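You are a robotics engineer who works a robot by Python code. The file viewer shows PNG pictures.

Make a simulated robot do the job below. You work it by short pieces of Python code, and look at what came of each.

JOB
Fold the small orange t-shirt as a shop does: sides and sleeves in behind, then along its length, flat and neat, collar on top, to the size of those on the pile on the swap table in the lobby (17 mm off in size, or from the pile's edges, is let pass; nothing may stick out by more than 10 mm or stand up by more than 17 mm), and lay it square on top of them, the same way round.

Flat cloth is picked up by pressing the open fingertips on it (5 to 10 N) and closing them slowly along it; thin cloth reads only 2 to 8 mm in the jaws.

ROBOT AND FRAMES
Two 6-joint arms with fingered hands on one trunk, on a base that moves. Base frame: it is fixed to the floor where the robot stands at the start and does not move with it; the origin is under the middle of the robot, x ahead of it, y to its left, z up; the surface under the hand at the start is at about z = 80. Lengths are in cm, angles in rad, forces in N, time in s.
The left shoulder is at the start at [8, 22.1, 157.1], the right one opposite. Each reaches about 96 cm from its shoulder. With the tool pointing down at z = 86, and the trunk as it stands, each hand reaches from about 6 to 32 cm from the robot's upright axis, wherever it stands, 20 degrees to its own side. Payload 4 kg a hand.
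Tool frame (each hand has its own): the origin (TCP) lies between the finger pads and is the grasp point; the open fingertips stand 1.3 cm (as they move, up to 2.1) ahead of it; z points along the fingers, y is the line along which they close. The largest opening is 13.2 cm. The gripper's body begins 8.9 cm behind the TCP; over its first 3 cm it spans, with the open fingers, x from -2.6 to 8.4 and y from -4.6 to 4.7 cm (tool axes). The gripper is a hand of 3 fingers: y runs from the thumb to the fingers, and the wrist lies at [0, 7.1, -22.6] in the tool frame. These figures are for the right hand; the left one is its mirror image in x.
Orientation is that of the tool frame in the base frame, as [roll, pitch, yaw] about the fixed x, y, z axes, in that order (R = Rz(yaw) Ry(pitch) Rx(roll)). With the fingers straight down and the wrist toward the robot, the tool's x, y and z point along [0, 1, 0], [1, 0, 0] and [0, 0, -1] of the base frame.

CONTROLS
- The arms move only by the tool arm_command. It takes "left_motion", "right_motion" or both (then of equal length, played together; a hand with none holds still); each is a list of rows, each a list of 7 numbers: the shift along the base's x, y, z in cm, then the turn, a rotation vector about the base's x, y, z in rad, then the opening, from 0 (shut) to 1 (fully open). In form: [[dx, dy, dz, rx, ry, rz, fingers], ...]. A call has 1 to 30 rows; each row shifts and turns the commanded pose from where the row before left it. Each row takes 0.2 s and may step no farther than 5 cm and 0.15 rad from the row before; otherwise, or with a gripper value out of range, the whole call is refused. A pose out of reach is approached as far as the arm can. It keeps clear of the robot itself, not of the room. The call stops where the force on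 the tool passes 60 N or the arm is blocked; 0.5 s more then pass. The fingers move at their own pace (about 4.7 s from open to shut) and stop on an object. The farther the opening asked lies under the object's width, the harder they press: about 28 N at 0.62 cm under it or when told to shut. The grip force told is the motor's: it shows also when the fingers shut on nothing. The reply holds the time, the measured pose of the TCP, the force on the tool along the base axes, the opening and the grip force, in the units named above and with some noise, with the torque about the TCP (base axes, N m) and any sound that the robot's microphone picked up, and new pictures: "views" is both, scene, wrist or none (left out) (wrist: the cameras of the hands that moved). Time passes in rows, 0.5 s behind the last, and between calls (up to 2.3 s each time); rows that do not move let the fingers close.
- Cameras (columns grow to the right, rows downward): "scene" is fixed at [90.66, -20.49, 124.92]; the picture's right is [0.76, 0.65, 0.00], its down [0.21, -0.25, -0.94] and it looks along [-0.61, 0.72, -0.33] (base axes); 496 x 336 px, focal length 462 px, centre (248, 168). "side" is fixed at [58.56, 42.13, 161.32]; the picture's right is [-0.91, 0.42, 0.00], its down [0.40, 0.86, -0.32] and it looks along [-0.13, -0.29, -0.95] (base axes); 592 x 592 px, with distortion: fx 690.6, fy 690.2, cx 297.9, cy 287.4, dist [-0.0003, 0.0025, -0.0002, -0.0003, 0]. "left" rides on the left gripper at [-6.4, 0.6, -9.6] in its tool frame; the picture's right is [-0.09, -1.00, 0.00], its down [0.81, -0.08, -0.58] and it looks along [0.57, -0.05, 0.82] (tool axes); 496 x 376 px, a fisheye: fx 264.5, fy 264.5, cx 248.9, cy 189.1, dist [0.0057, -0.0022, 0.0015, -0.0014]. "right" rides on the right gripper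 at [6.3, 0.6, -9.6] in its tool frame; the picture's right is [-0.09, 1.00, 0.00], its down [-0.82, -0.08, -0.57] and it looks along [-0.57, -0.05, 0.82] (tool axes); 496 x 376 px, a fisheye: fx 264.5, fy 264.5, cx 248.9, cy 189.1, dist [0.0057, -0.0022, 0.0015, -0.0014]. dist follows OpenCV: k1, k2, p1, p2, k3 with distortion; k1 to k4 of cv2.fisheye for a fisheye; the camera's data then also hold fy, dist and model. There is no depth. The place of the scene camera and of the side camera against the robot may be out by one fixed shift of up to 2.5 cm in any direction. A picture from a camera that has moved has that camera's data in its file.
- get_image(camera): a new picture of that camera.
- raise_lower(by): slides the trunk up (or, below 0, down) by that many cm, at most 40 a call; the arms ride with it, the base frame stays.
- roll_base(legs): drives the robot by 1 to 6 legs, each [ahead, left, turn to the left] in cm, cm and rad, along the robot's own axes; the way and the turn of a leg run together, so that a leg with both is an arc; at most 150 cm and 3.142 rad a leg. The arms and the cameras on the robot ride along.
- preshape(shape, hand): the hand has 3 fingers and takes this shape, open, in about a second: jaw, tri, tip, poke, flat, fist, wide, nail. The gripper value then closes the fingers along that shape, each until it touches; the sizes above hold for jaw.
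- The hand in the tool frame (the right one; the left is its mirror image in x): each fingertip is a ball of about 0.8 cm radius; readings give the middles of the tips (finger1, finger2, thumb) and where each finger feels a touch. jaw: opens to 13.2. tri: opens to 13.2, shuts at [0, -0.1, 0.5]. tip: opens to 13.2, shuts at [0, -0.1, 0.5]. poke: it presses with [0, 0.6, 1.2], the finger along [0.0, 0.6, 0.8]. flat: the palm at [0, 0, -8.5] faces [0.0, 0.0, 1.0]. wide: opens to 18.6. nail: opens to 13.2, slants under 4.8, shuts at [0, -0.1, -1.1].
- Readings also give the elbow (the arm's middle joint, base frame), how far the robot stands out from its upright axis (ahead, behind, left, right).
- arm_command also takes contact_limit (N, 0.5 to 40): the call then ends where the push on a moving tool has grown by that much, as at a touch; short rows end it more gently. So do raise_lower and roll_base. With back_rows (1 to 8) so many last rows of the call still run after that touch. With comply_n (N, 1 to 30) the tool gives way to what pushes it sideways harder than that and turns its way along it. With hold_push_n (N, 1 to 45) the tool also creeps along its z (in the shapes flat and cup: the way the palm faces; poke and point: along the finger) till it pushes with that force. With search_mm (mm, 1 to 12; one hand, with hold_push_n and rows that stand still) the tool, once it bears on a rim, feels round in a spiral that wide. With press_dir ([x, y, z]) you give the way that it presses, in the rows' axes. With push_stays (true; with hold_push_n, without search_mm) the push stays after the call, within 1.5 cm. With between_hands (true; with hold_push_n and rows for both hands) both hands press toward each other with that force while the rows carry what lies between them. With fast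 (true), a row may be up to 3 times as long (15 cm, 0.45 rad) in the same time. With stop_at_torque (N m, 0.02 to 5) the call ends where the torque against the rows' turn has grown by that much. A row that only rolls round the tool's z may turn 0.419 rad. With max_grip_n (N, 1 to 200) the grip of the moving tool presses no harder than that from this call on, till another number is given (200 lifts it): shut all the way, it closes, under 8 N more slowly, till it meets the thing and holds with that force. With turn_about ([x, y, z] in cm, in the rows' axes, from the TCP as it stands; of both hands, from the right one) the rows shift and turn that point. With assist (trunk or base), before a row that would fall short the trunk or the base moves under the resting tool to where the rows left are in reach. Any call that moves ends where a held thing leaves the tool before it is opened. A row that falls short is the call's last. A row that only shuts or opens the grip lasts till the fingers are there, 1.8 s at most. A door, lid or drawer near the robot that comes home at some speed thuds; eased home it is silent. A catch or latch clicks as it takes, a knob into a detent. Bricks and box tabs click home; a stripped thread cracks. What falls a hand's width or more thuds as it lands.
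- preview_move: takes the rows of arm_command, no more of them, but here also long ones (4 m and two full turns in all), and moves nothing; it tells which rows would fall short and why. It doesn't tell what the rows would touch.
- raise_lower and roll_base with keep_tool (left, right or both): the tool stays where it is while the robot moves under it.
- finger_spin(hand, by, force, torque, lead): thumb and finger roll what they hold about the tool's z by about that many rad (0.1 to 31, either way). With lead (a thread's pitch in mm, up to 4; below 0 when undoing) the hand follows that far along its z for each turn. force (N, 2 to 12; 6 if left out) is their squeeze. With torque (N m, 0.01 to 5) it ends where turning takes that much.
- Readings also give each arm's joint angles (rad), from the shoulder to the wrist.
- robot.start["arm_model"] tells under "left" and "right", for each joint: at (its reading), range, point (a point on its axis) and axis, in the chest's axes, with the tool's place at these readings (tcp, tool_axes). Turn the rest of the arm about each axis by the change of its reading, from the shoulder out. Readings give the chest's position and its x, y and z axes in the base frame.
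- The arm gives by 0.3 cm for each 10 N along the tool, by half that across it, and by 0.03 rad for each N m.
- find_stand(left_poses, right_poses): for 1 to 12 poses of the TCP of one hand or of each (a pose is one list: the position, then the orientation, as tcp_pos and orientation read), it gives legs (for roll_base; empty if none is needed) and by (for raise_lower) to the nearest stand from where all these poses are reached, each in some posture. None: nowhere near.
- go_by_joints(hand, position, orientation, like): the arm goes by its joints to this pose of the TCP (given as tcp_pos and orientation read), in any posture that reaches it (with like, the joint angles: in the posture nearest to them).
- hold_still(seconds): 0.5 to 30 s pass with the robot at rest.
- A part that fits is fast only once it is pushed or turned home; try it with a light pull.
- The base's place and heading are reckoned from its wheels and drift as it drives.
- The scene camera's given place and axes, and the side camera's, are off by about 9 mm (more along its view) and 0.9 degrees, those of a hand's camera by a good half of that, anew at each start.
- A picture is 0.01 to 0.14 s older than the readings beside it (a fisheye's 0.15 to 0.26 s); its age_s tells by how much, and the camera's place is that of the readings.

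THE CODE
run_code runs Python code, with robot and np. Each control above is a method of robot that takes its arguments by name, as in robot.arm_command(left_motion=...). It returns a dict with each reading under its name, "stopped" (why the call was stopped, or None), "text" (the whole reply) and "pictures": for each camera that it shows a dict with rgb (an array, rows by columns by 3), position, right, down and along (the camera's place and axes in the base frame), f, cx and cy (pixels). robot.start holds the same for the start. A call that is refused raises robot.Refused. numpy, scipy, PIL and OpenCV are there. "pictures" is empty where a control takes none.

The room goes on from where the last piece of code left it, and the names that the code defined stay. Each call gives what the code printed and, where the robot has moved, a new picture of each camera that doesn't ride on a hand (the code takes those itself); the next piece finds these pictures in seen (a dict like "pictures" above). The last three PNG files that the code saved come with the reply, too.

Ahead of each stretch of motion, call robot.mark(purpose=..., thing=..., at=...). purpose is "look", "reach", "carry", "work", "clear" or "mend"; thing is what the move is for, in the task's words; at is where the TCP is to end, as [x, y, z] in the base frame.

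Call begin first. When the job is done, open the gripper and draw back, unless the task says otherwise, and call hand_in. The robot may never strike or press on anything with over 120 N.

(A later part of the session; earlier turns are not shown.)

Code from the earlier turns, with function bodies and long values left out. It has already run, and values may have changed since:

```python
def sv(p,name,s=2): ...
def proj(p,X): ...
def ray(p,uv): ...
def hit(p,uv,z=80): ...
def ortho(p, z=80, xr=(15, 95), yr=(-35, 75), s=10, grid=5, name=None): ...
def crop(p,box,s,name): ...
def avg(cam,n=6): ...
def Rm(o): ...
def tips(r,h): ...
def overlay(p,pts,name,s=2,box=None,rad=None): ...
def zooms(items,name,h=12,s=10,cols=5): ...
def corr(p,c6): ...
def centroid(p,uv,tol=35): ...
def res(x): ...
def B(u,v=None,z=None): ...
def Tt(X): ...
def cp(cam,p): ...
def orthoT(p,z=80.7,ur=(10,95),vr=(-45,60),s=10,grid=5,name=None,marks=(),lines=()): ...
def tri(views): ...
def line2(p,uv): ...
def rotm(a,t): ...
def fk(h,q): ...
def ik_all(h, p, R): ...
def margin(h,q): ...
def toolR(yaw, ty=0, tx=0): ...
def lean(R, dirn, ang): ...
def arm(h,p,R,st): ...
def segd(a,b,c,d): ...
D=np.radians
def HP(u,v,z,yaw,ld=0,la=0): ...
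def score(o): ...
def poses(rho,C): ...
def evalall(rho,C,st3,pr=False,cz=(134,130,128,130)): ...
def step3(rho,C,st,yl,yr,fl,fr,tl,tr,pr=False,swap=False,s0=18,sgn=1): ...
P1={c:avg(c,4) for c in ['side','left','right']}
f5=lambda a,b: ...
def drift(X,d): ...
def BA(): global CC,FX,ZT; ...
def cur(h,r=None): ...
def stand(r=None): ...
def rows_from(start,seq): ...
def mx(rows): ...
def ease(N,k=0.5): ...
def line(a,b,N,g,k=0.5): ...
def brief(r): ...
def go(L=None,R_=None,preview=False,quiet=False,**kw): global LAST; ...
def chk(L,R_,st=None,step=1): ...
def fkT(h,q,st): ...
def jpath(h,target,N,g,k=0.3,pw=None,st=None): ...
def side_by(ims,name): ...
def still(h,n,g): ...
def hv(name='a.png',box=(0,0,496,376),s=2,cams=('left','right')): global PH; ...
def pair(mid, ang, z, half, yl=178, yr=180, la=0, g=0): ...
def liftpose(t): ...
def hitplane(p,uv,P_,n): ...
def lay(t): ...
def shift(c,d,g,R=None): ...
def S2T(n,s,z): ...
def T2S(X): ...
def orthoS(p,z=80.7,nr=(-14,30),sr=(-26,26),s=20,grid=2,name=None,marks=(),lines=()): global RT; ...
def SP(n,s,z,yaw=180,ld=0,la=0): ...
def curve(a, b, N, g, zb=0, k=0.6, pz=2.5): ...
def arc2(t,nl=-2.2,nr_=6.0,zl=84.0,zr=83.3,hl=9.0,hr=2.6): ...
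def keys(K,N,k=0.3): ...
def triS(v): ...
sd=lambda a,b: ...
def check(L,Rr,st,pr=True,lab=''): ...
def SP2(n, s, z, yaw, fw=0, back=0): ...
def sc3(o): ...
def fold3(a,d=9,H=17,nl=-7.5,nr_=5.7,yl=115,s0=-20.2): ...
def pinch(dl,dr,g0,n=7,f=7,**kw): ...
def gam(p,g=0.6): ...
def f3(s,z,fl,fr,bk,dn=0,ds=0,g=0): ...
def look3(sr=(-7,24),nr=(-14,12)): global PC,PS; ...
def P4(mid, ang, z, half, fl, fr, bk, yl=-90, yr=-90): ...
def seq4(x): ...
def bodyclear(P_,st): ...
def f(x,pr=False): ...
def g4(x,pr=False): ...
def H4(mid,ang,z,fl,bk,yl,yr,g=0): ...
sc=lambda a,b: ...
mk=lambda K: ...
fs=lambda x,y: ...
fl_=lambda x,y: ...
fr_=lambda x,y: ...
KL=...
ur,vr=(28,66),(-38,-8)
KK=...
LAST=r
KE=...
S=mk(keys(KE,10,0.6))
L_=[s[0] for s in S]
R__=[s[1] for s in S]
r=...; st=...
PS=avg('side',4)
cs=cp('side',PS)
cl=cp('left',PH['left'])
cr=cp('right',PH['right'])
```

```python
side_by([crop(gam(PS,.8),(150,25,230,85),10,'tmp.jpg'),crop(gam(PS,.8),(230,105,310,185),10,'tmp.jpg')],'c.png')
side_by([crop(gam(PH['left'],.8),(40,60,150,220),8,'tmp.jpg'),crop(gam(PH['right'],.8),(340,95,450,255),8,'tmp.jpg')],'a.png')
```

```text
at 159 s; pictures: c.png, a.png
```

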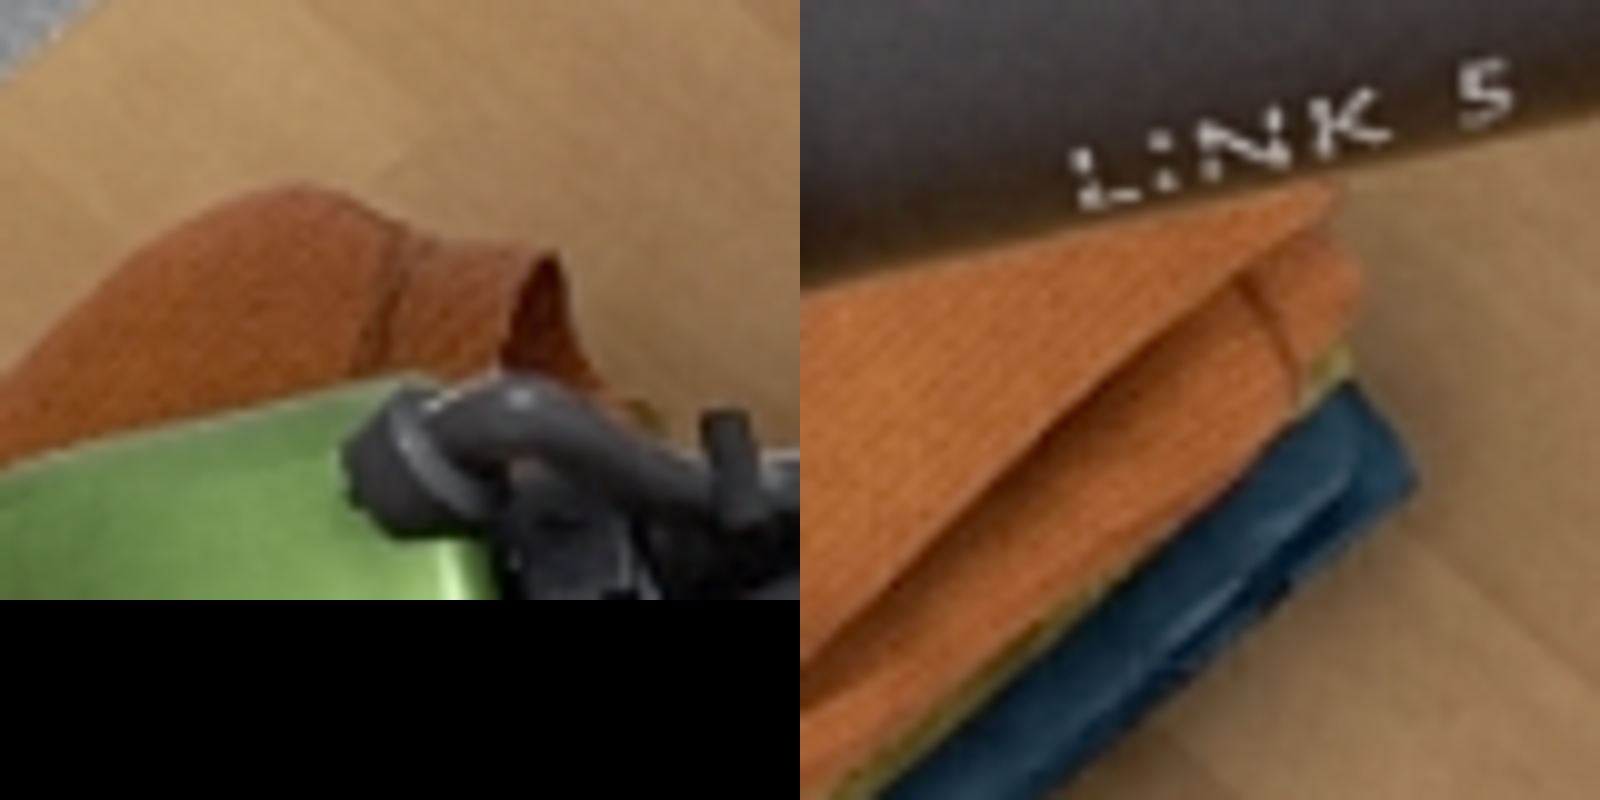

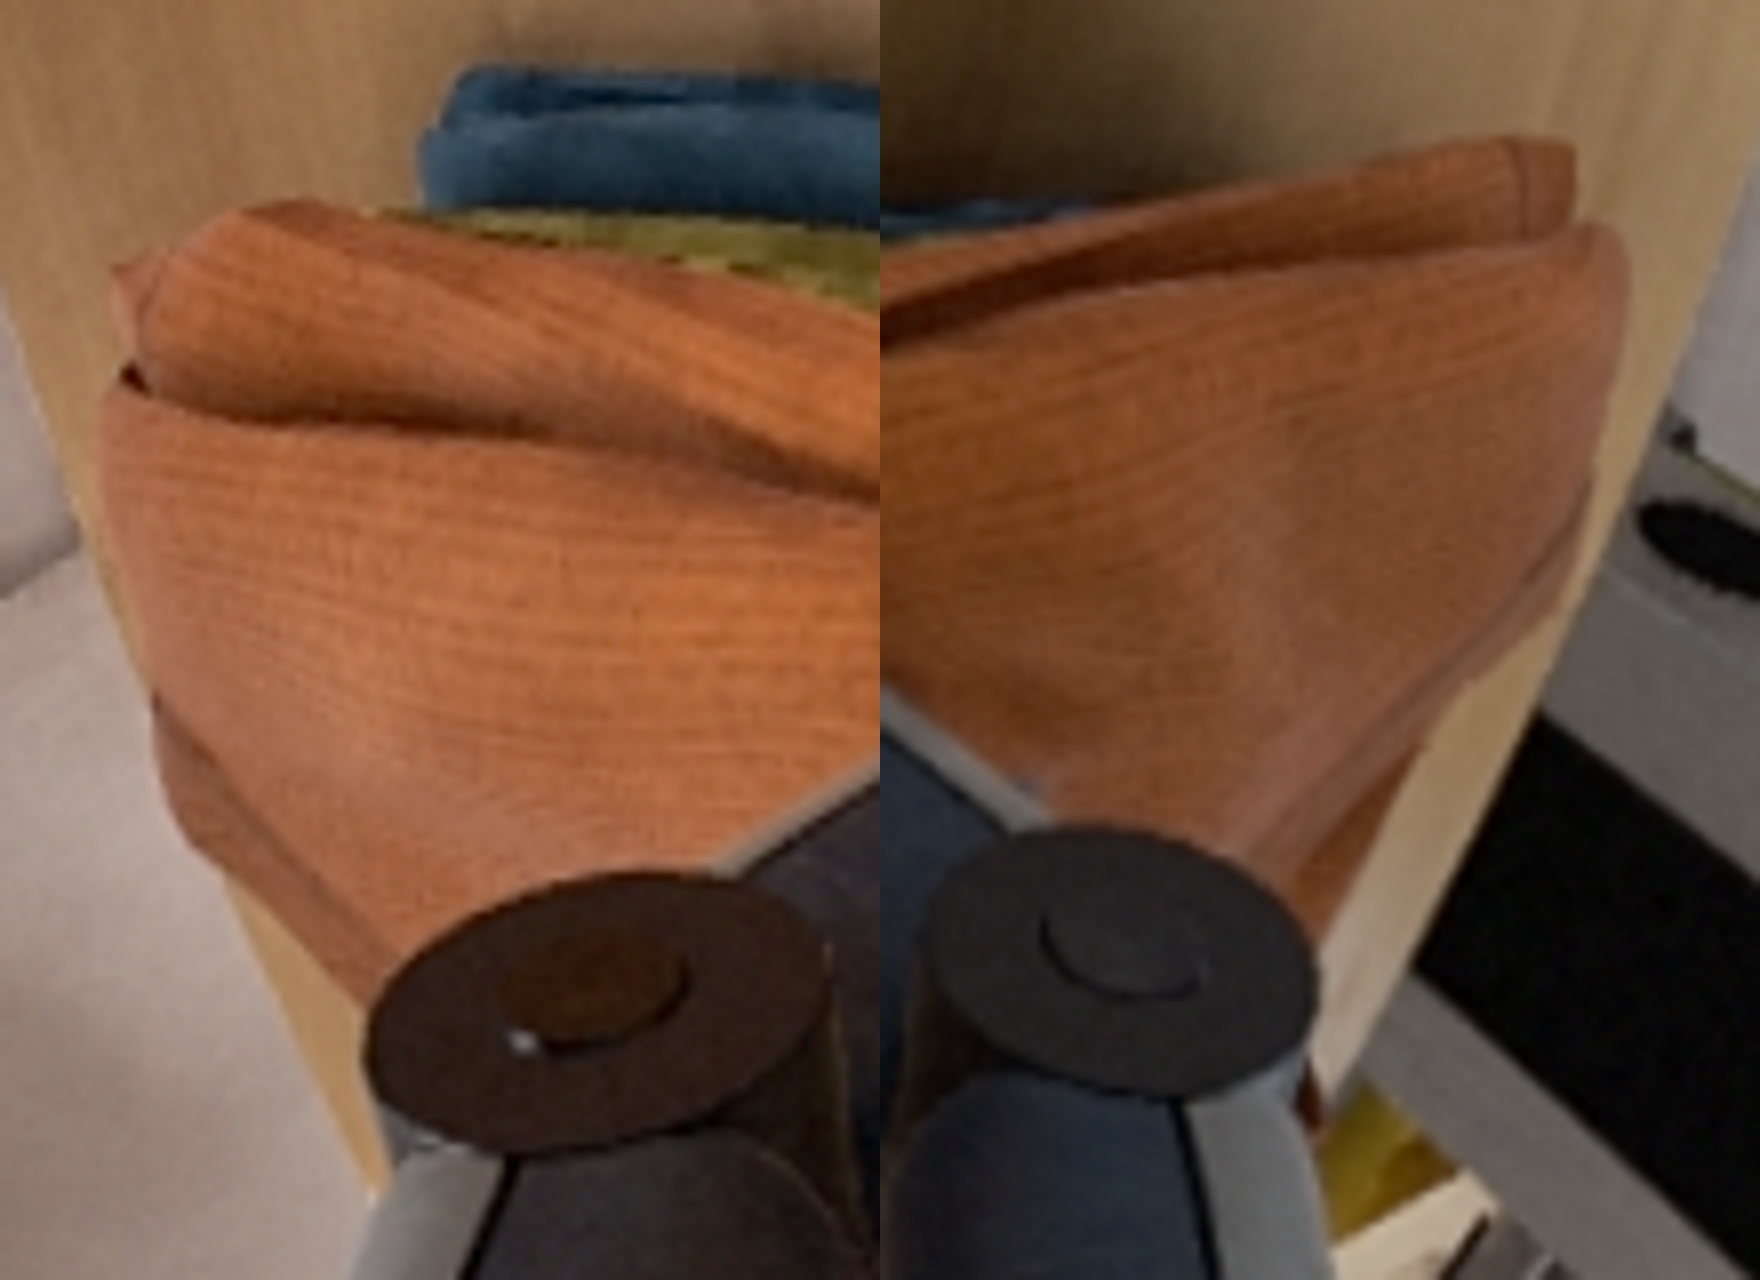

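```python
s1=lambda x,y:np.array([150+x/10-.5,25+y/10-.5]); s2_=lambda x,y:np.array([230+(x-800)/10-.5,105+y/10-.5])
fl_=lambda x,y:np.array([40+x/8-.5,60+y/8-.5]); fr_=lambda x,y:np.array([340+(x-880)/8-.5,95+y/8-.5])
for nm,v in [('collar tip R',[(cs,s1(552,255)),(cr,fr_(1560,600))]),('collar seam R',[(cs,s1(405,228)),(cr,fr_(1590,480))]),
             ('shoulder corner R',[(cs,s1(300,185)),(cr,fr_(1625,260))]),
             ('shoulder corner L',[(cs,s2_(1335,205)),(cl,fl_(115,385))]),('hem corner L',[(cs,s2_(1360,275)),(cl,fl_(115,270))]),
             ('blue corner L',[(cs,s2_(1418,478)),(cl,fl_(470,70))]),
             ]:
    X,e=tri(v); print(nm,Tt(X).round(1),e)
for z in [85,86,87]:
    print(z,'hemR',Tt(hit(cr,fr_(1575,150),z)).round(1),'tipL',Tt(hit(cl,fl_(185,840),z)).round(1),'tipR side',Tt(hit(cs,s1(552,255),z)).round(1))
cP=cp('side',P1['side']) if 'corrected' not in P1['side'] else P1['side']
side_by([orthoT(cP,83.3,ur,vr,20,2),orthoT(cs,86.3,ur,vr,20,2)],'b.png')
```

```text
collar tip R [ 38.2 -28.1  86.6] [array([0.2, 1.8]), array([ 2.2, -0.7])]
collar seam R [ 39.2 -29.8  86.6] [array([0.2, 1.1]), array([ 1.5, -0.5])]
shoulder corner R [ 39.2 -32.   85.9] [array([-0.2, -0.7]), array([-0.8,  0.3])]
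shoulder corner L [ 38.7 -14.3  85.8] [array([-1.7, -1.7]), array([ 0.1, -3.5])]
hem corner L [ 39.2 -13.2  85.7] [array([-0.7, -0.8]), array([ 0.1, -1.5])]
blue corner L [ 38.7 -13.   80.5] [array([-0.7, -1. ]), array([ 0.3, -1.6])]
85 hemR [ 39.2 -32.9  85. ] tipL [ 33.3 -21.9  85. ] tipR side [ 37.4 -29.4  85. ]
86 hemR [ 41.3 -33.3  86. ] tipL [ 36.  -20.6  86. ] tipR side [ 37.8 -28.7  86. ]
87 hemR [ 43.4 -33.6  87. ] tipL [ 38.7 -19.4  87. ] tipR side [ 38.2 -28.1  87. ]
at 159 s; pictures: b.png
```

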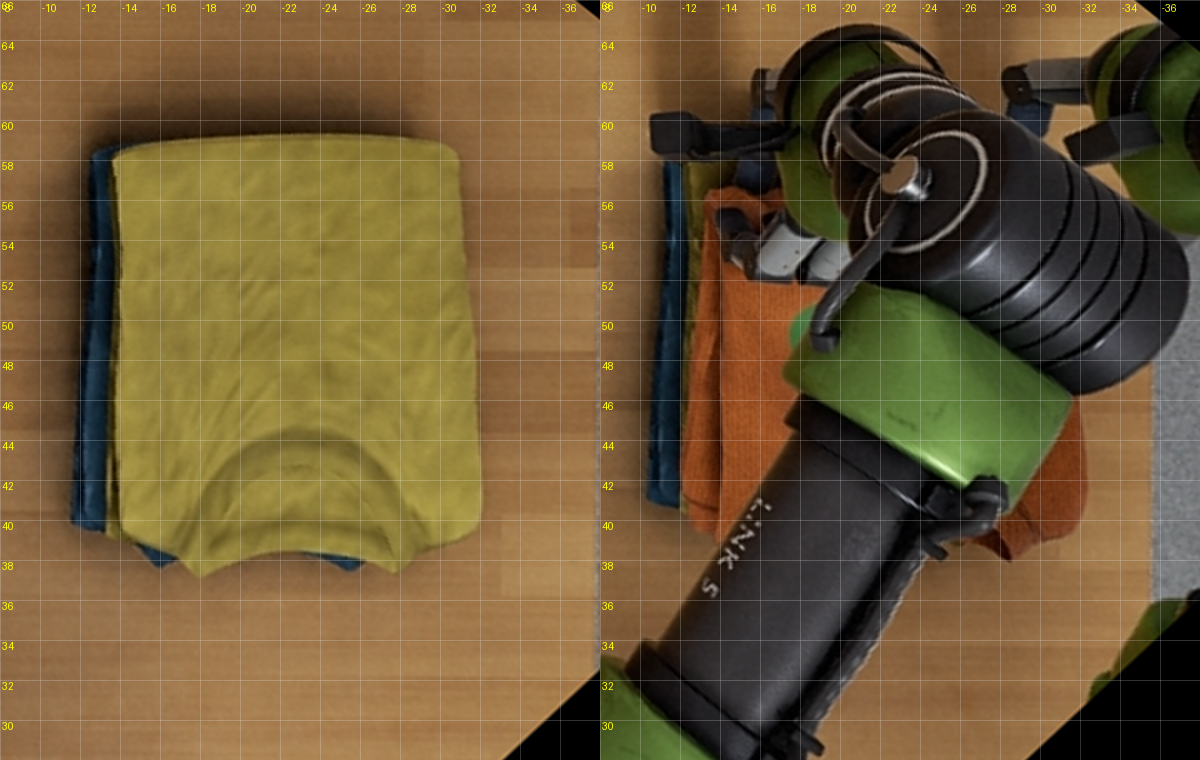

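```python
def tipoff(y,bk):
    z=0.5+0.8*(1-((y-4.1)/3.3)**2); b=D(bk)
    return -(y*np.cos(b)+z*np.sin(b)), y*np.sin(b)-z*np.cos(b)
def rel(ut,zt,y,bk,g,fl=4,v=-22.57):
    du,dz=tipoff(y,bk); return H4((ut-du,v),-89.2,zt-dz,fl,bk,-97,-80.5,g)
S=[rel(54.9+0.04*k,zt,y,bk,0.3) for k,(zt,y,bk) in enumerate([(86.35,1.25,24),(86.6,1.5,23.6),(86.9,1.8,23),(87.2,2.1,22.3),(87.45,2.4,21.6),(87.65,2.7,21),(87.7,2.8,20.6)])]
for s in S: print(s[0][0].round(2),s[1][0].round(2))
L_=[s[0] for s in S]; R__=[s[1] for s in S]
chk(L_,R__)
r=go(L_,R__,preview=True)
if 'every row is in reach' in r['text']:
    robot.mark(purpose='clear',thing='the folded orange t-shirt on the pile',at=[float(x) for x in B(60,-22.6,97)])
    r=go(L_,R__); st=stand()
    PS=avg('side',4); crop(PS,(30,0,350,280),4,'c.png'); hv()
```

```text
[ 56.23 -15.87  86.48] [ 56.42 -29.27  86.48]
[ 56.54 -15.87  86.74] [ 56.73 -29.27  86.74]
[ 56.9  -15.87  87.04] [ 57.09 -29.27  87.04]
[ 57.25 -15.87  87.33] [ 57.44 -29.27  87.33]
[ 57.6  -15.87  87.58] [ 57.79 -29.27  87.58]
[ 57.94 -15.87  87.76] [ 58.13 -29.27  87.76]
[ 58.08 -15.87  87.82] [ 58.27 -29.27  87.82]
marg [0.4  0.17] ext [ -1.7 -15.7] arms/wall/tab [ 3.7 21.3 13.4]
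{'left_motion': (np.float64(0.47), np.float64(0.012)), 'right_motion': (np.float64(0.47), np.float64(0.012))}
every row is in reach
left fingertips at the last pose, as now bent (base frame): [[58.3, 7.0, 87.6], [59.1, 4.8, 87.8], [60.7, 6.5, 87.3]]
right fingertips at the last pose, as now bent (base frame): [[64.5, -7.8, 87.7], [63.3, -5.8, 87.8], [65.8, -5.6, 87.2]]
t=164.1 stopped=None
 left: [ 58.21 -15.88  87.75] yaw 173 z [-0.35 -0.07 -0.93] F [-1.1 -0.4 -0.6] gap 4.05 grip 0.2 tips [[-1.17, 2.77, 0.49], [1.25, 2.76, 0.48], [-0.05, -2.95, 0.4]]
 right: [ 58.33 -29.26  87.69] yaw -169 z [-0.35 -0.01 -0.94] F [-0.7  0.5  0.1] gap 4.01 grip 0.2 tips [[1.09, 2.79, 0.44], [-1.24, 2.81, 0.53], [-0.02, -2.93, 0.37]]
 chest z 137.07
 left joints allow a turn about the tool's z of: [0.349, -0.349]
 right joints allow a turn about the tool's z of: [0.175, -1.047]
at 164 s; pictures: scene, side, c.png, a.png
```

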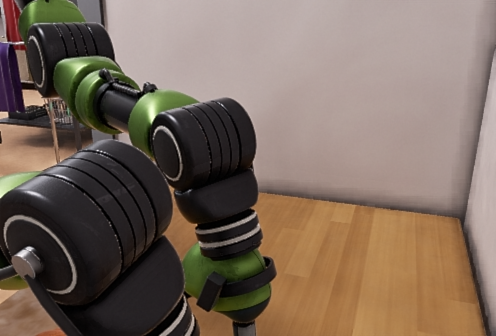

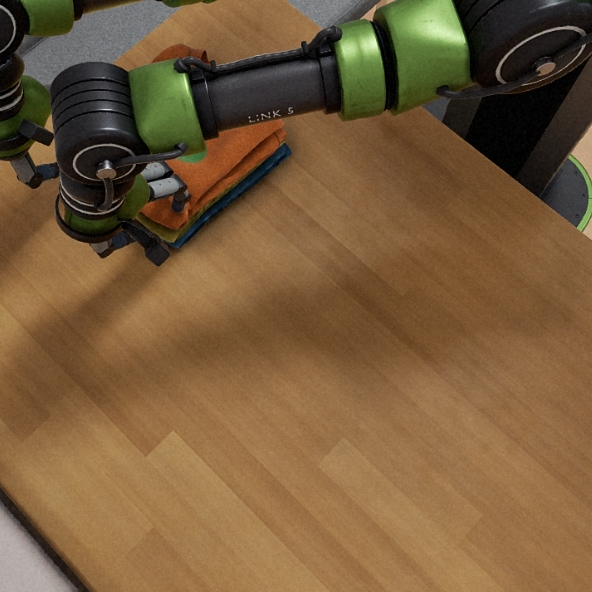

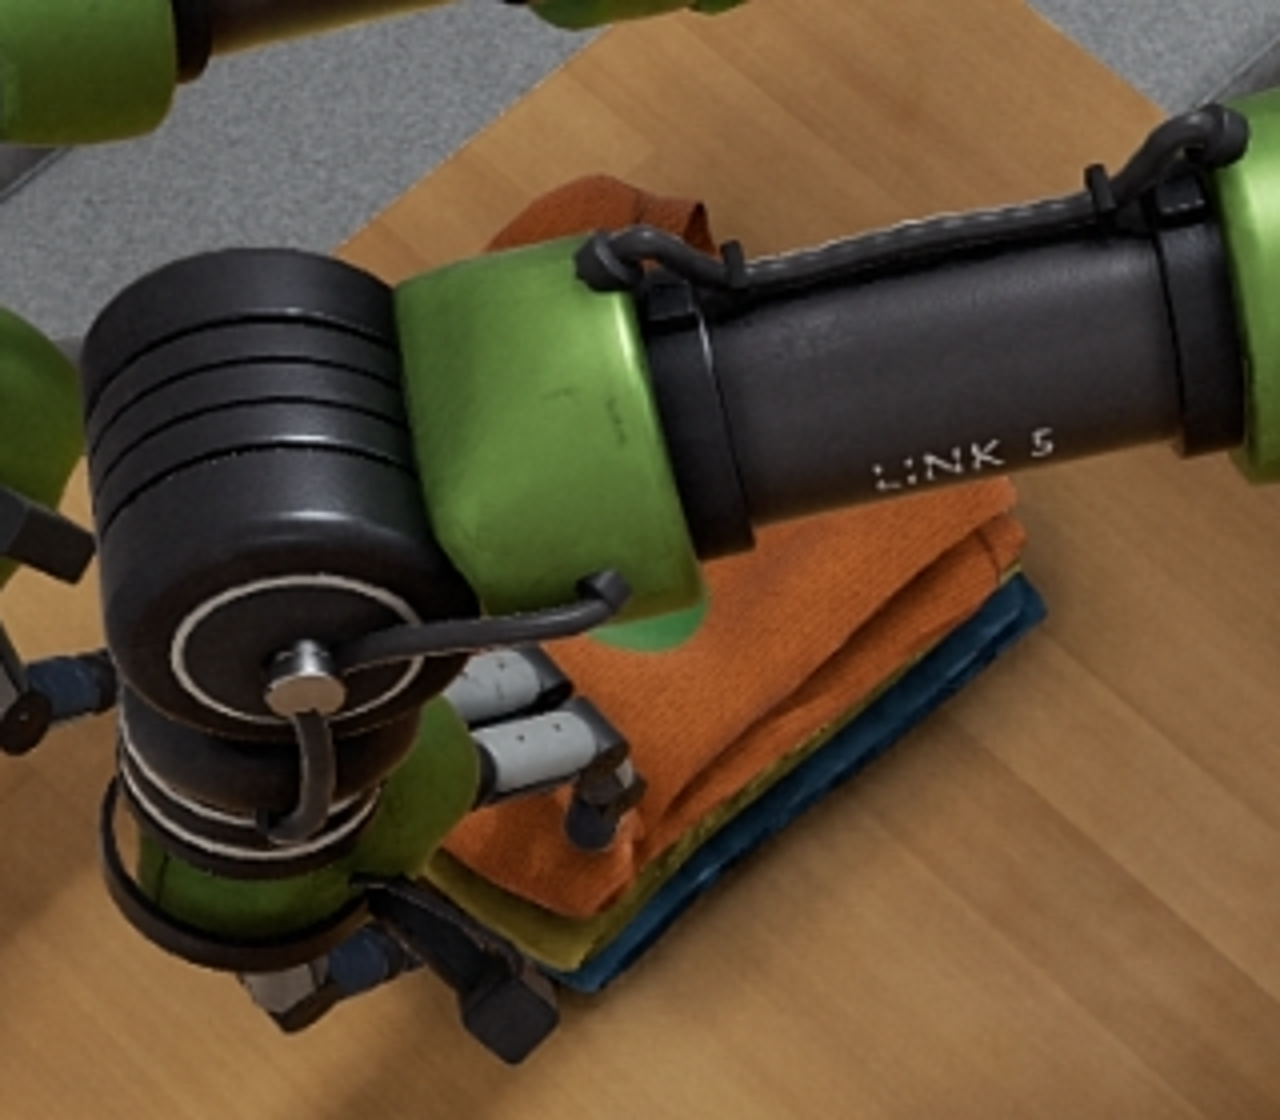

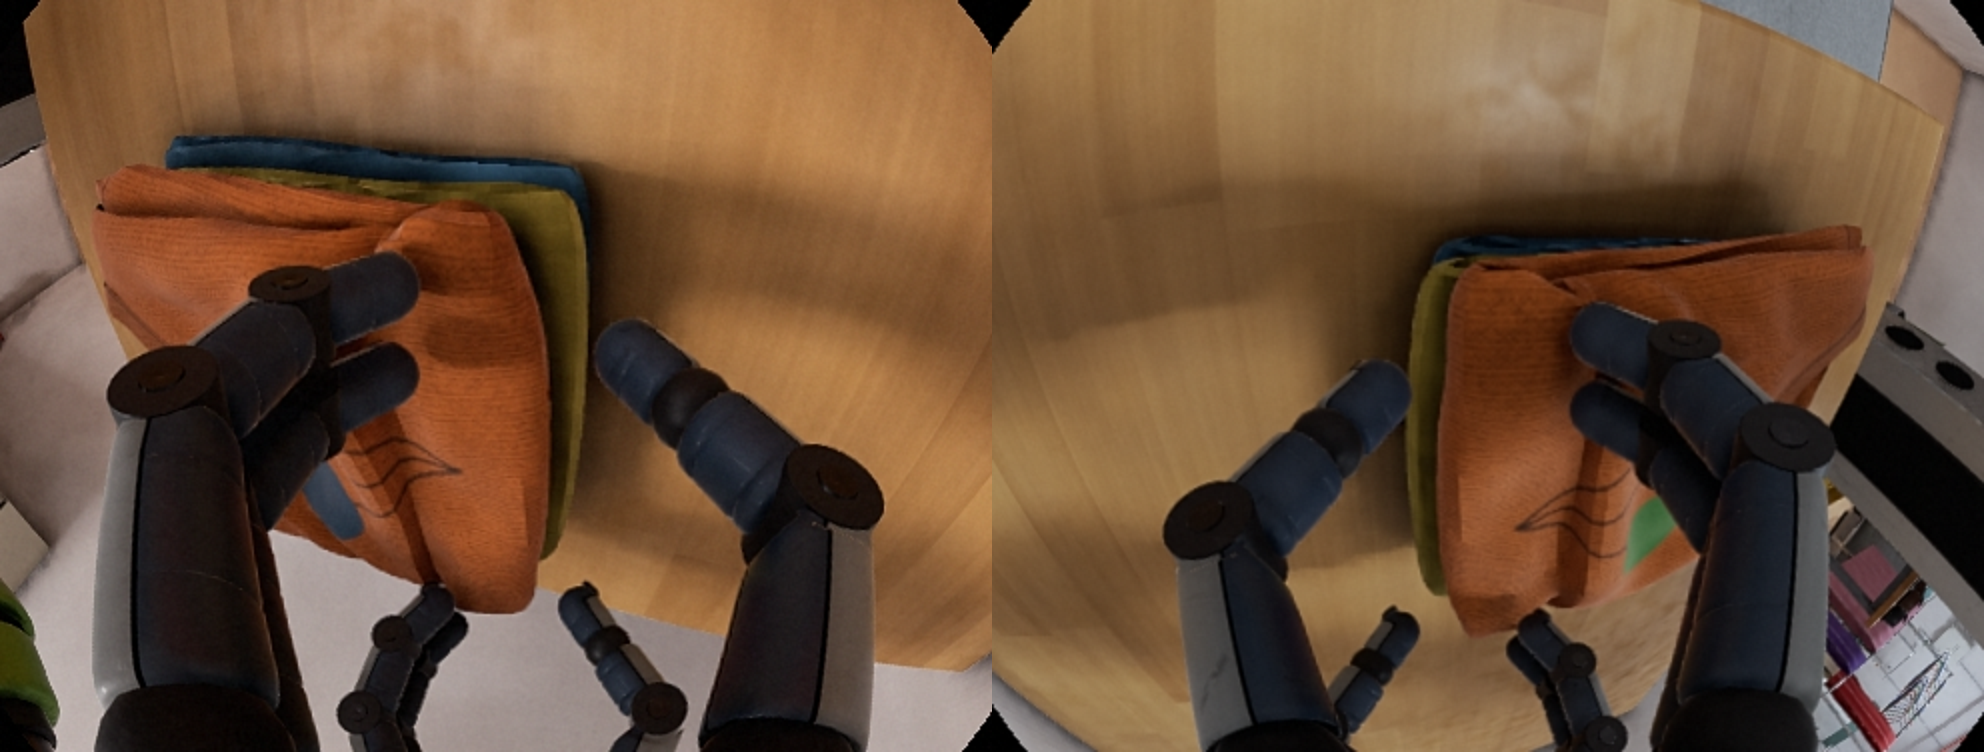

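```python
cs=cp('side',PS); cl=cp('left',PH['left']); cr=cp('right',PH['right'])
side_by([crop(gam(PH['left'],.8),(140,70,320,330),5,'tmp.jpg'),crop(gam(PH['right'],.8),(180,90,360,350),5,'tmp.jpg')],'a.png')
crop(gam(PS,.8),(120,150,240,260),9,'c.png')
side_by([orthoT(c,86.5,(44,64),(-36,-10),25,2) for c in [cs,cl,cr]],'b.png')
```

```text
at 164 s; pictures: a.png, c.png, b.png
```

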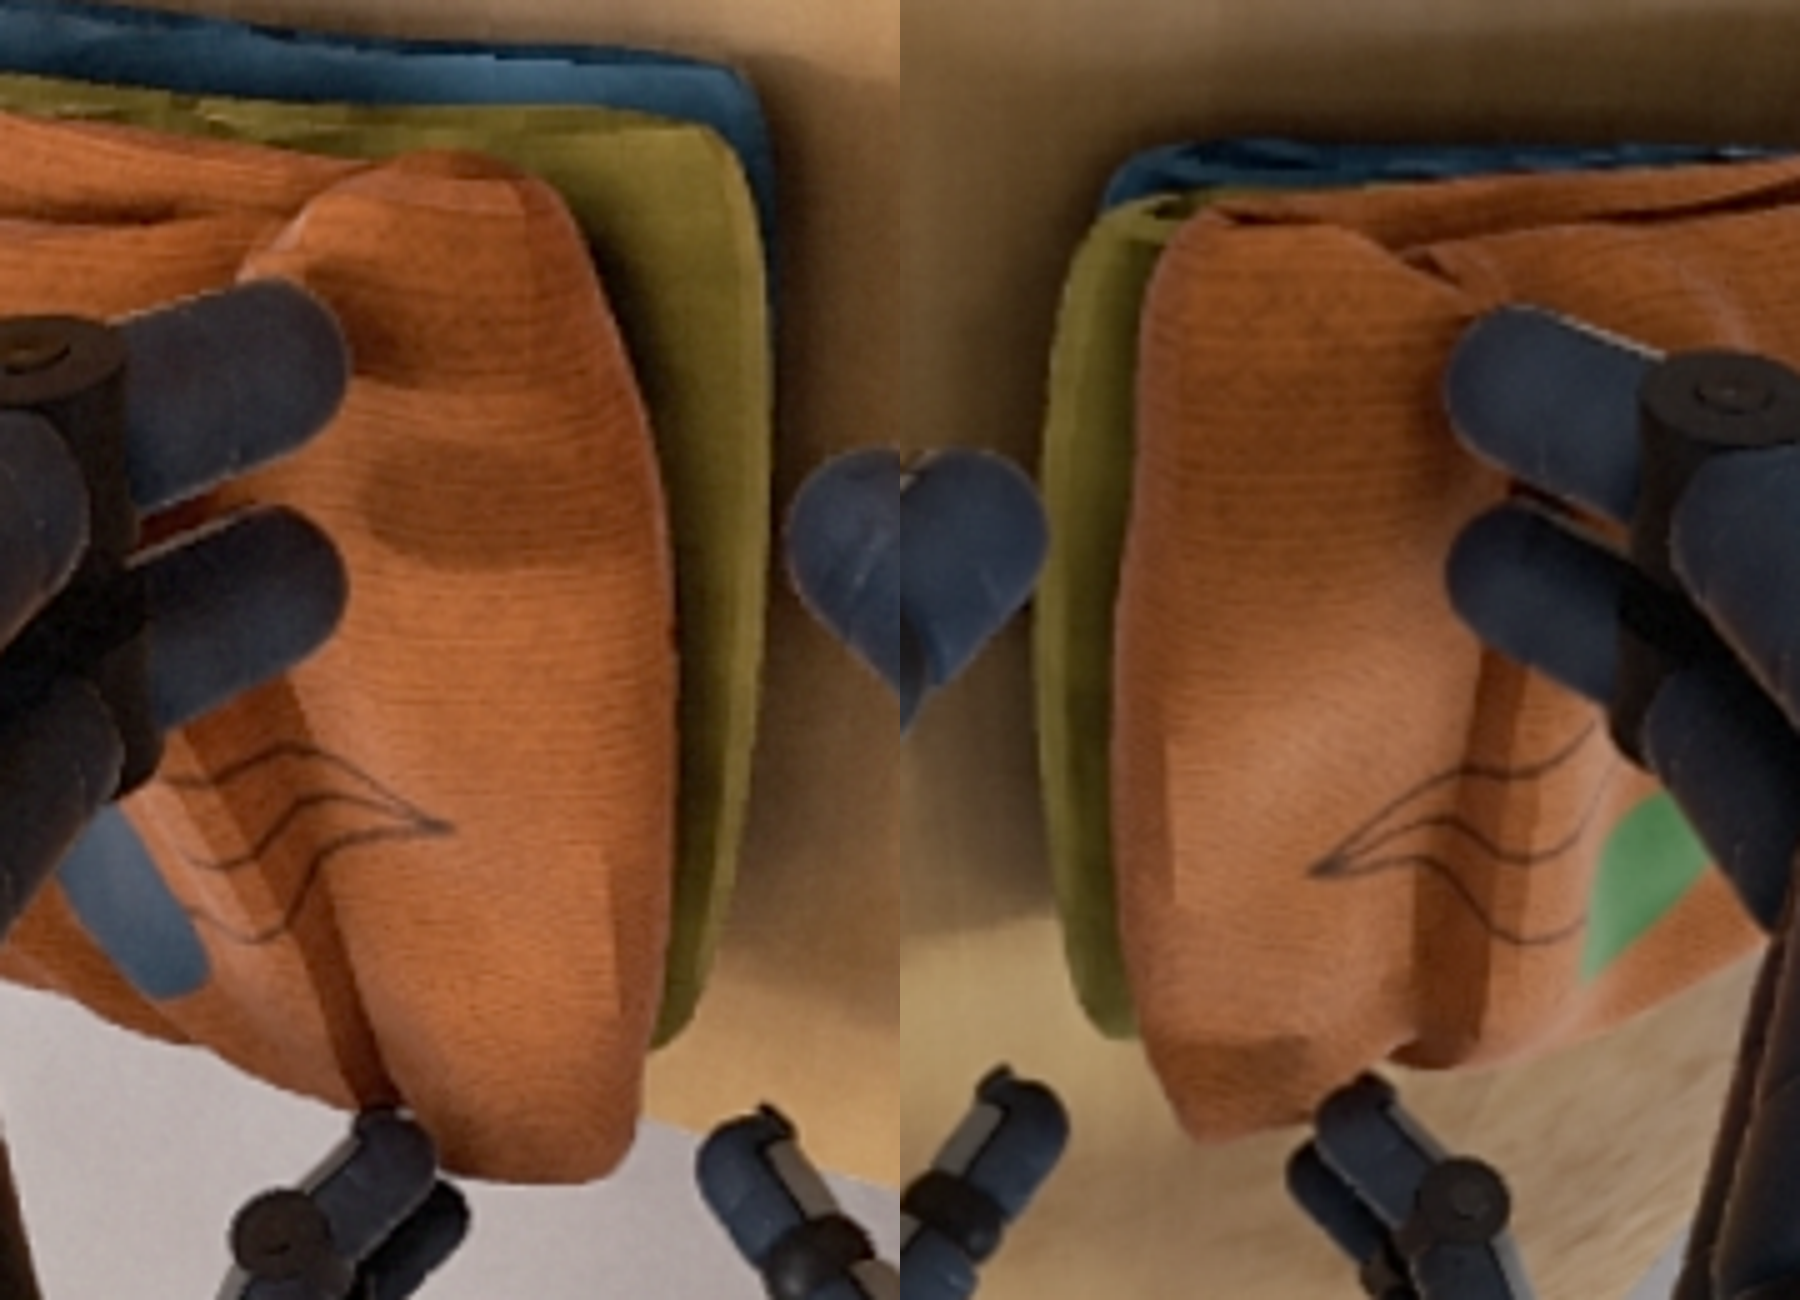

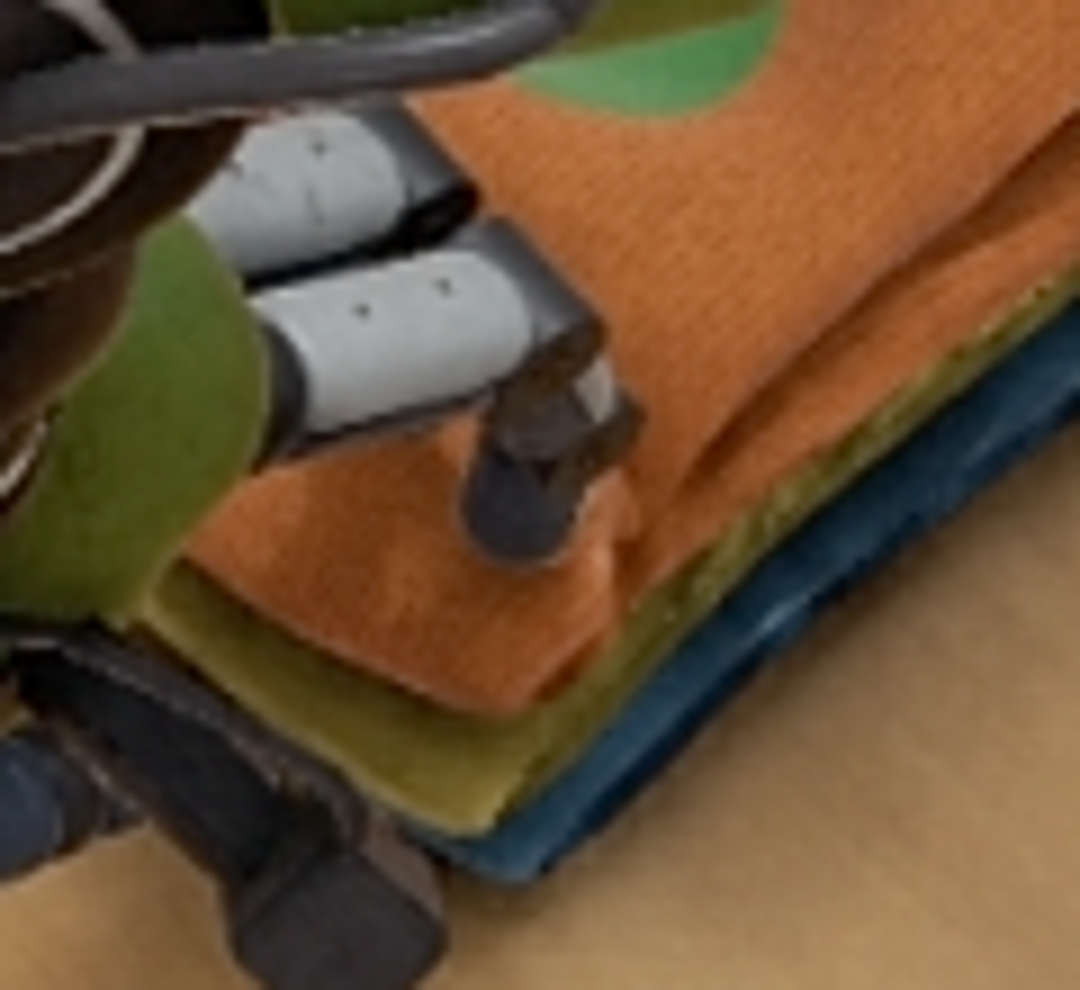

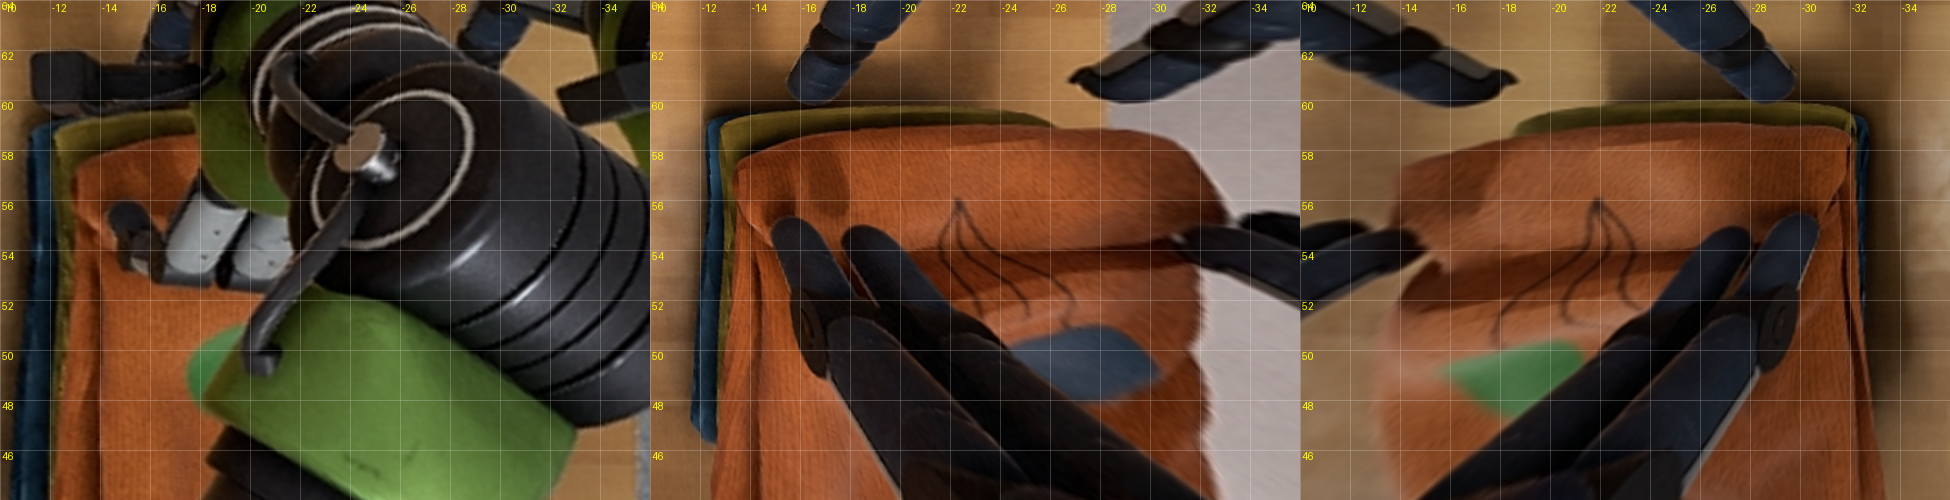

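```python
fl_=lambda x,y:np.array([140+x/5-.5,70+y/5-.5]); fr_=lambda x,y:np.array([180+(x-900)/5-.5,90+y/5-.5]); fs=lambda x,y:np.array([120+x/9-.5,150+y/9-.5])
def curve3(pa,A,pb,Bc):
    # match each point of polyline A (cam pa) to the polyline B (cam pb) by least ray distance
    Bc=np.array(Bc,float); Bd=np.concatenate([np.linspace(Bc[i],Bc[i+1],30) for i in range(len(Bc)-1)])
    out=[]
    for a in A:
        best=min(((sum(np.linalg.norm(x) for x in e),X) for X,e in [tri([(pa,a),(pb,b)]) for b in Bd]),key=lambda t:t[0])
        out.append((Tt(best[1]).round(2),round(best[0],1)))
    return out
print('apex',[ (Tt(X).round(2),e) for X,e in [tri([(cl,fl_(452,828)),(cr,fr_(1312,875))])]])
mL=[fl_(*p) for p in [(452,828),(400,820),(350,803),(310,800),(275,830),(245,862),(215,868),(185,858)]]
mR=[fr_(*p) for p in [(1312,875),(1360,850),(1410,825),(1445,822),(1480,840),(1520,855),(1560,850),(1590,815),(1610,780)]]
for o in curve3(cl,mL,cr,mR): print('mid',o)
aL=[fl_(*p) for p in [(400,835),(340,850),(305,890),(280,930),(250,940),(220,930),(190,910)]]
aR=[fr_(*p) for p in [(1312,875),(1350,840),(1400,800),(1450,772),(1500,772),(1540,770),(1570,752),(1595,725)]]
for o in curve3(cl,aL,cr,aR): print('blue string',o)
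gL=[fl_(*p) for p in [(400,805),(340,762),(290,745),(240,765),(200,783),(160,780)]]
gR=[fr_(*p) for p in [(1312,875),(1370,862),(1420,858),(1460,885),(1490,925),(1525,942),(1560,938),(1585,922)]]
for o in curve3(cl,gL,cr,gR): print('green string',o)
for nm,v in [('fold corner L',[(cs,fs(515,712)),(cl,fl_(540,180)),(cr,fr_(1195,1140))]),('fold corner R',[(cl,fl_(620,1170)),(cr,fr_(1195,225))]),('green bottom',[(cs,fs(560,100)),(cr,fr_(1588,930))]),
             ('pile corner L',[(cs,fs(460,832)),(cl,fl_(725,140))]),('left ear',[(cs,fs(610,540)),(cl,fl_(305,210))])]:
    X,e=tri(v); print(nm,Tt(X).round(1),e)
for h in ['left','right']: print(np.array([Tt(t) for t in tips(LAST,h)]).round(2))
```

```text
apex [(array([ 56.13, -22.06,  86.68]), [array([-0.1,  0. ]), array([-0.1, -0. ])])]
mid (array([ 56.13, -22.06,  86.68]), np.float64(0.2))
mid (array([ 55.36, -22.28,  86.63]), np.float64(0.2))
mid (array([ 54.55, -22.4 ,  86.51]), np.float64(0.0))
mid (array([ 54.01, -22.43,  86.64]), np.float64(0.2))
mid (array([ 53.75, -22.55,  87.21]), np.float64(0.0))
mid (array([ 53.53, -22.75,  87.72]), np.float64(0.0))
mid (array([ 53.15, -22.83,  87.92]), np.float64(0.0))
mid (array([ 52.59, -22.97,  87.84]), np.float64(0.0))
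blue string (array([ 55.28, -22.7 ,  86.55]), np.float64(0.1))
blue string (array([ 54.29, -23.42,  86.58]), np.float64(0.1))
blue string (array([ 53.91, -23.92,  87.08]), np.float64(0.1))
blue string (array([ 53.7 , -24.36,  87.58]), np.float64(0.1))
blue string (array([ 53.23, -24.65,  87.74]), np.float64(0.0))
blue string (array([ 52.64, -24.88,  87.59]), np.float64(1.5))
blue string (array([ 52.3 , -24.61,  87.49]), np.float64(6.0))
green string (array([ 55.39, -21.96,  86.64]), np.float64(0.1))
green string (array([ 54.5 , -21.62,  86.52]), np.float64(0.1))
green string (array([ 53.91, -21.34,  86.71]), np.float64(0.0))
green string (array([ 53.59, -21.16,  87.4 ]), np.float64(0.0))
green string (array([ 53.35, -21.05,  87.94]), np.float64(0.0))
green string (array([ 52.93, -20.93,  88.18]), np.float64(0.0))
fold corner L [ 57.2 -13.5  86.1] [array([-1.4, -0.9]), array([-1.3, -4. ]), array([-0.5, -0.1])]
fold corner R [ 58.4 -31.7  85.9] [array([-0.8,  0. ]), array([-1.6, -0.1])]
green bottom [ 50.8 -18.8  87.1] [array([ 0.4, -1.4]), array([-1.9,  0.3])]
pile corner L [ 58.2 -14.2  82.6] [array([-0.1, -1.1]), array([ 1.7, -1.5])]
left ear [ 54.6 -14.3  85.8] [array([-0.3, -0.3]), array([ 0.1, -0.9])]
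[[ 55.55 -14.46  88.13]
 [ 55.38 -16.86  88.39]
 [ 60.83 -16.18  86.35]]
[[ 55.78 -30.82  88.18]
 [ 55.35 -28.53  88.23]
 [ 60.9  -28.73  86.33]]
at 164 s; pictures: none, as the robot has not moved
```

```python
def tp(ut,zt,bk,half,fl=0,g=0.3,y=2.8,v=-22.6):
    b=D(bk); du=-(y*np.cos(b)+0.5*np.sin(b)); dz=y*np.sin(b)-0.5*np.cos(b)
    return [p+(g,) for p in P4((ut-du,v),-89.2,zt-dz,half,fl,0,bk,-97,-80.5)]
KS=[(55.5,88.2,20.3,6.7,4),(55.1,87.6,17,6.0,1.5),(55.1,86.7,14.5,5.65,0),(55.9,86.3,14,5.65,0),(57.0,86.3,14,5.65,0)]
S=[tp(*k) for k in keys(KS,12,0.4)]
L_=[s[0] for s in S]; R__=[s[1] for s in S]
chk(L_,R__)
r=go(L_,R__,preview=True)
```

```text
marg [0.41 0.17] ext [ -0.7 -16.3] arms/wall/tab [ 0.7 21.4 13.8]
{'left_motion': (np.float64(0.42), np.float64(0.025)), 'right_motion': (np.float64(0.42), np.float64(0.02))}
every row is in reach
left fingertips at the last pose, as now bent (base frame): [[58.7, 6.3, 86.3], [59.4, 4.0, 86.3], [64.4, 6.5, 85.1]]
right fingertips at the last pose, as now bent (base frame): [[64.3, -7.1, 86.3], [63.0, -5.1, 86.4], [68.4, -3.2, 85.1]]
at 164 s; pictures: scene, side
```

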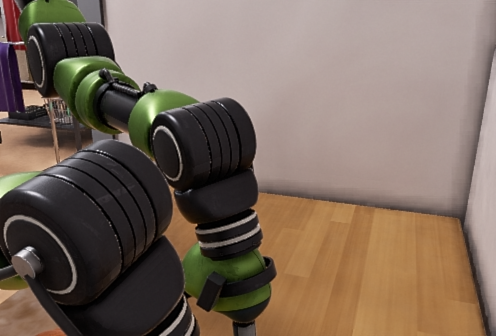

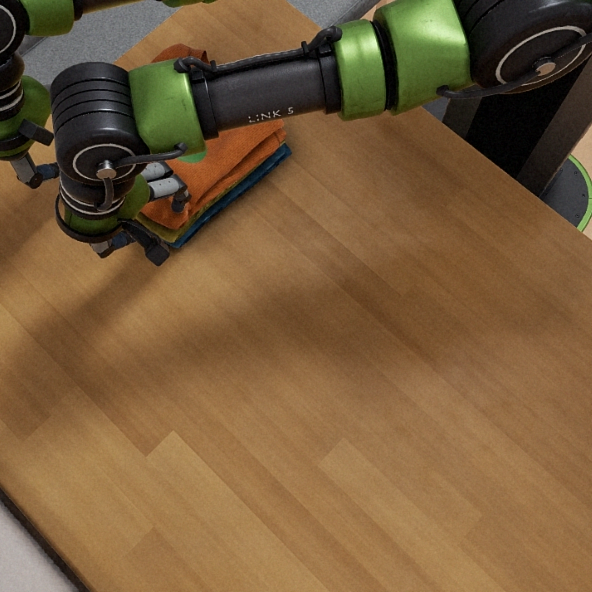

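```python
KS=[(55.5,88.2,20.3,6.7,4),(55.35,87.5,17,6.25,4),(55.45,86.7,14,6.05,4),(56.2,86.35,13,6.05,4),(57.2,86.3,13,6.05,4)]
S=[tp(*k) for k in keys(KS,12,0.4)]
L_=[s[0] for s in S]; R__=[s[1] for s in S]
chk(L_,R__)
r=go(L_,R__,preview=True)
if 'every row is in reach' in r['text']:
    robot.mark(purpose='work',thing='the orange t-shirt: smooth its top flat toward the fold',at=[float(x) for x in B(*L_[-1][0])])
    r=go(L_,R__); st=stand()
    PS=avg('side',4); crop(PS,(30,0,350,280),4,'c.png'); hv()
    cs=cp('side',PS); cl=cp('left',PH['left']); cr=cp('right',PH['right'])
    side_by([orthoT(c,86.5,(44,64),(-36,-10),25,2) for c in [cs,cl,cr]],'b.png')
```

```text
marg [0.41 0.17] ext [ -1.9 -16.3] arms/wall/tab [ 2.4 21.4 13.9]
{'left_motion': (np.float64(0.37), np.float64(0.023)), 'right_motion': (np.float64(0.37), np.float64(0.023))}
every row is in reach
left fingertips at the last pose, as now bent (base frame): [[58.7, 6.7, 86.2], [59.5, 4.4, 86.4], [64.5, 7.0, 85.2]]
right fingertips at the last pose, as now bent (base frame): [[64.6, -7.4, 86.3], [63.3, -5.4, 86.4], [68.7, -3.5, 85.2]]
t=166.9 stopped=None
 left: [ 59.88 -16.56  86.13] yaw 174 z [-0.23 -0.07 -0.97] F [-1.9 -0.4  0.3] gap 4.07 grip 0.2 tips [[-1.17, 2.77, 0.49], [1.15, 2.8, 0.55], [-0.05, -2.95, 0.4]]
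 right: [ 60.05 -28.68  86.22] yaw -169 z [-0.23 -0.01 -0.97] F [-0.6  0.4  0.2] gap 4.01 grip 0.1 tips [[1.09, 2.79, 0.44], [-1.24, 2.81, 0.53], [-0.02, -2.93, 0.37]]
 chest z 137.06
 left joints allow a turn about the tool's z of: [0.349, -0.349]
 right joints allow a turn about the tool's z of: [0.175, -1.222]
at 167 s; pictures: scene, side, c.png, a.png, b.png
```

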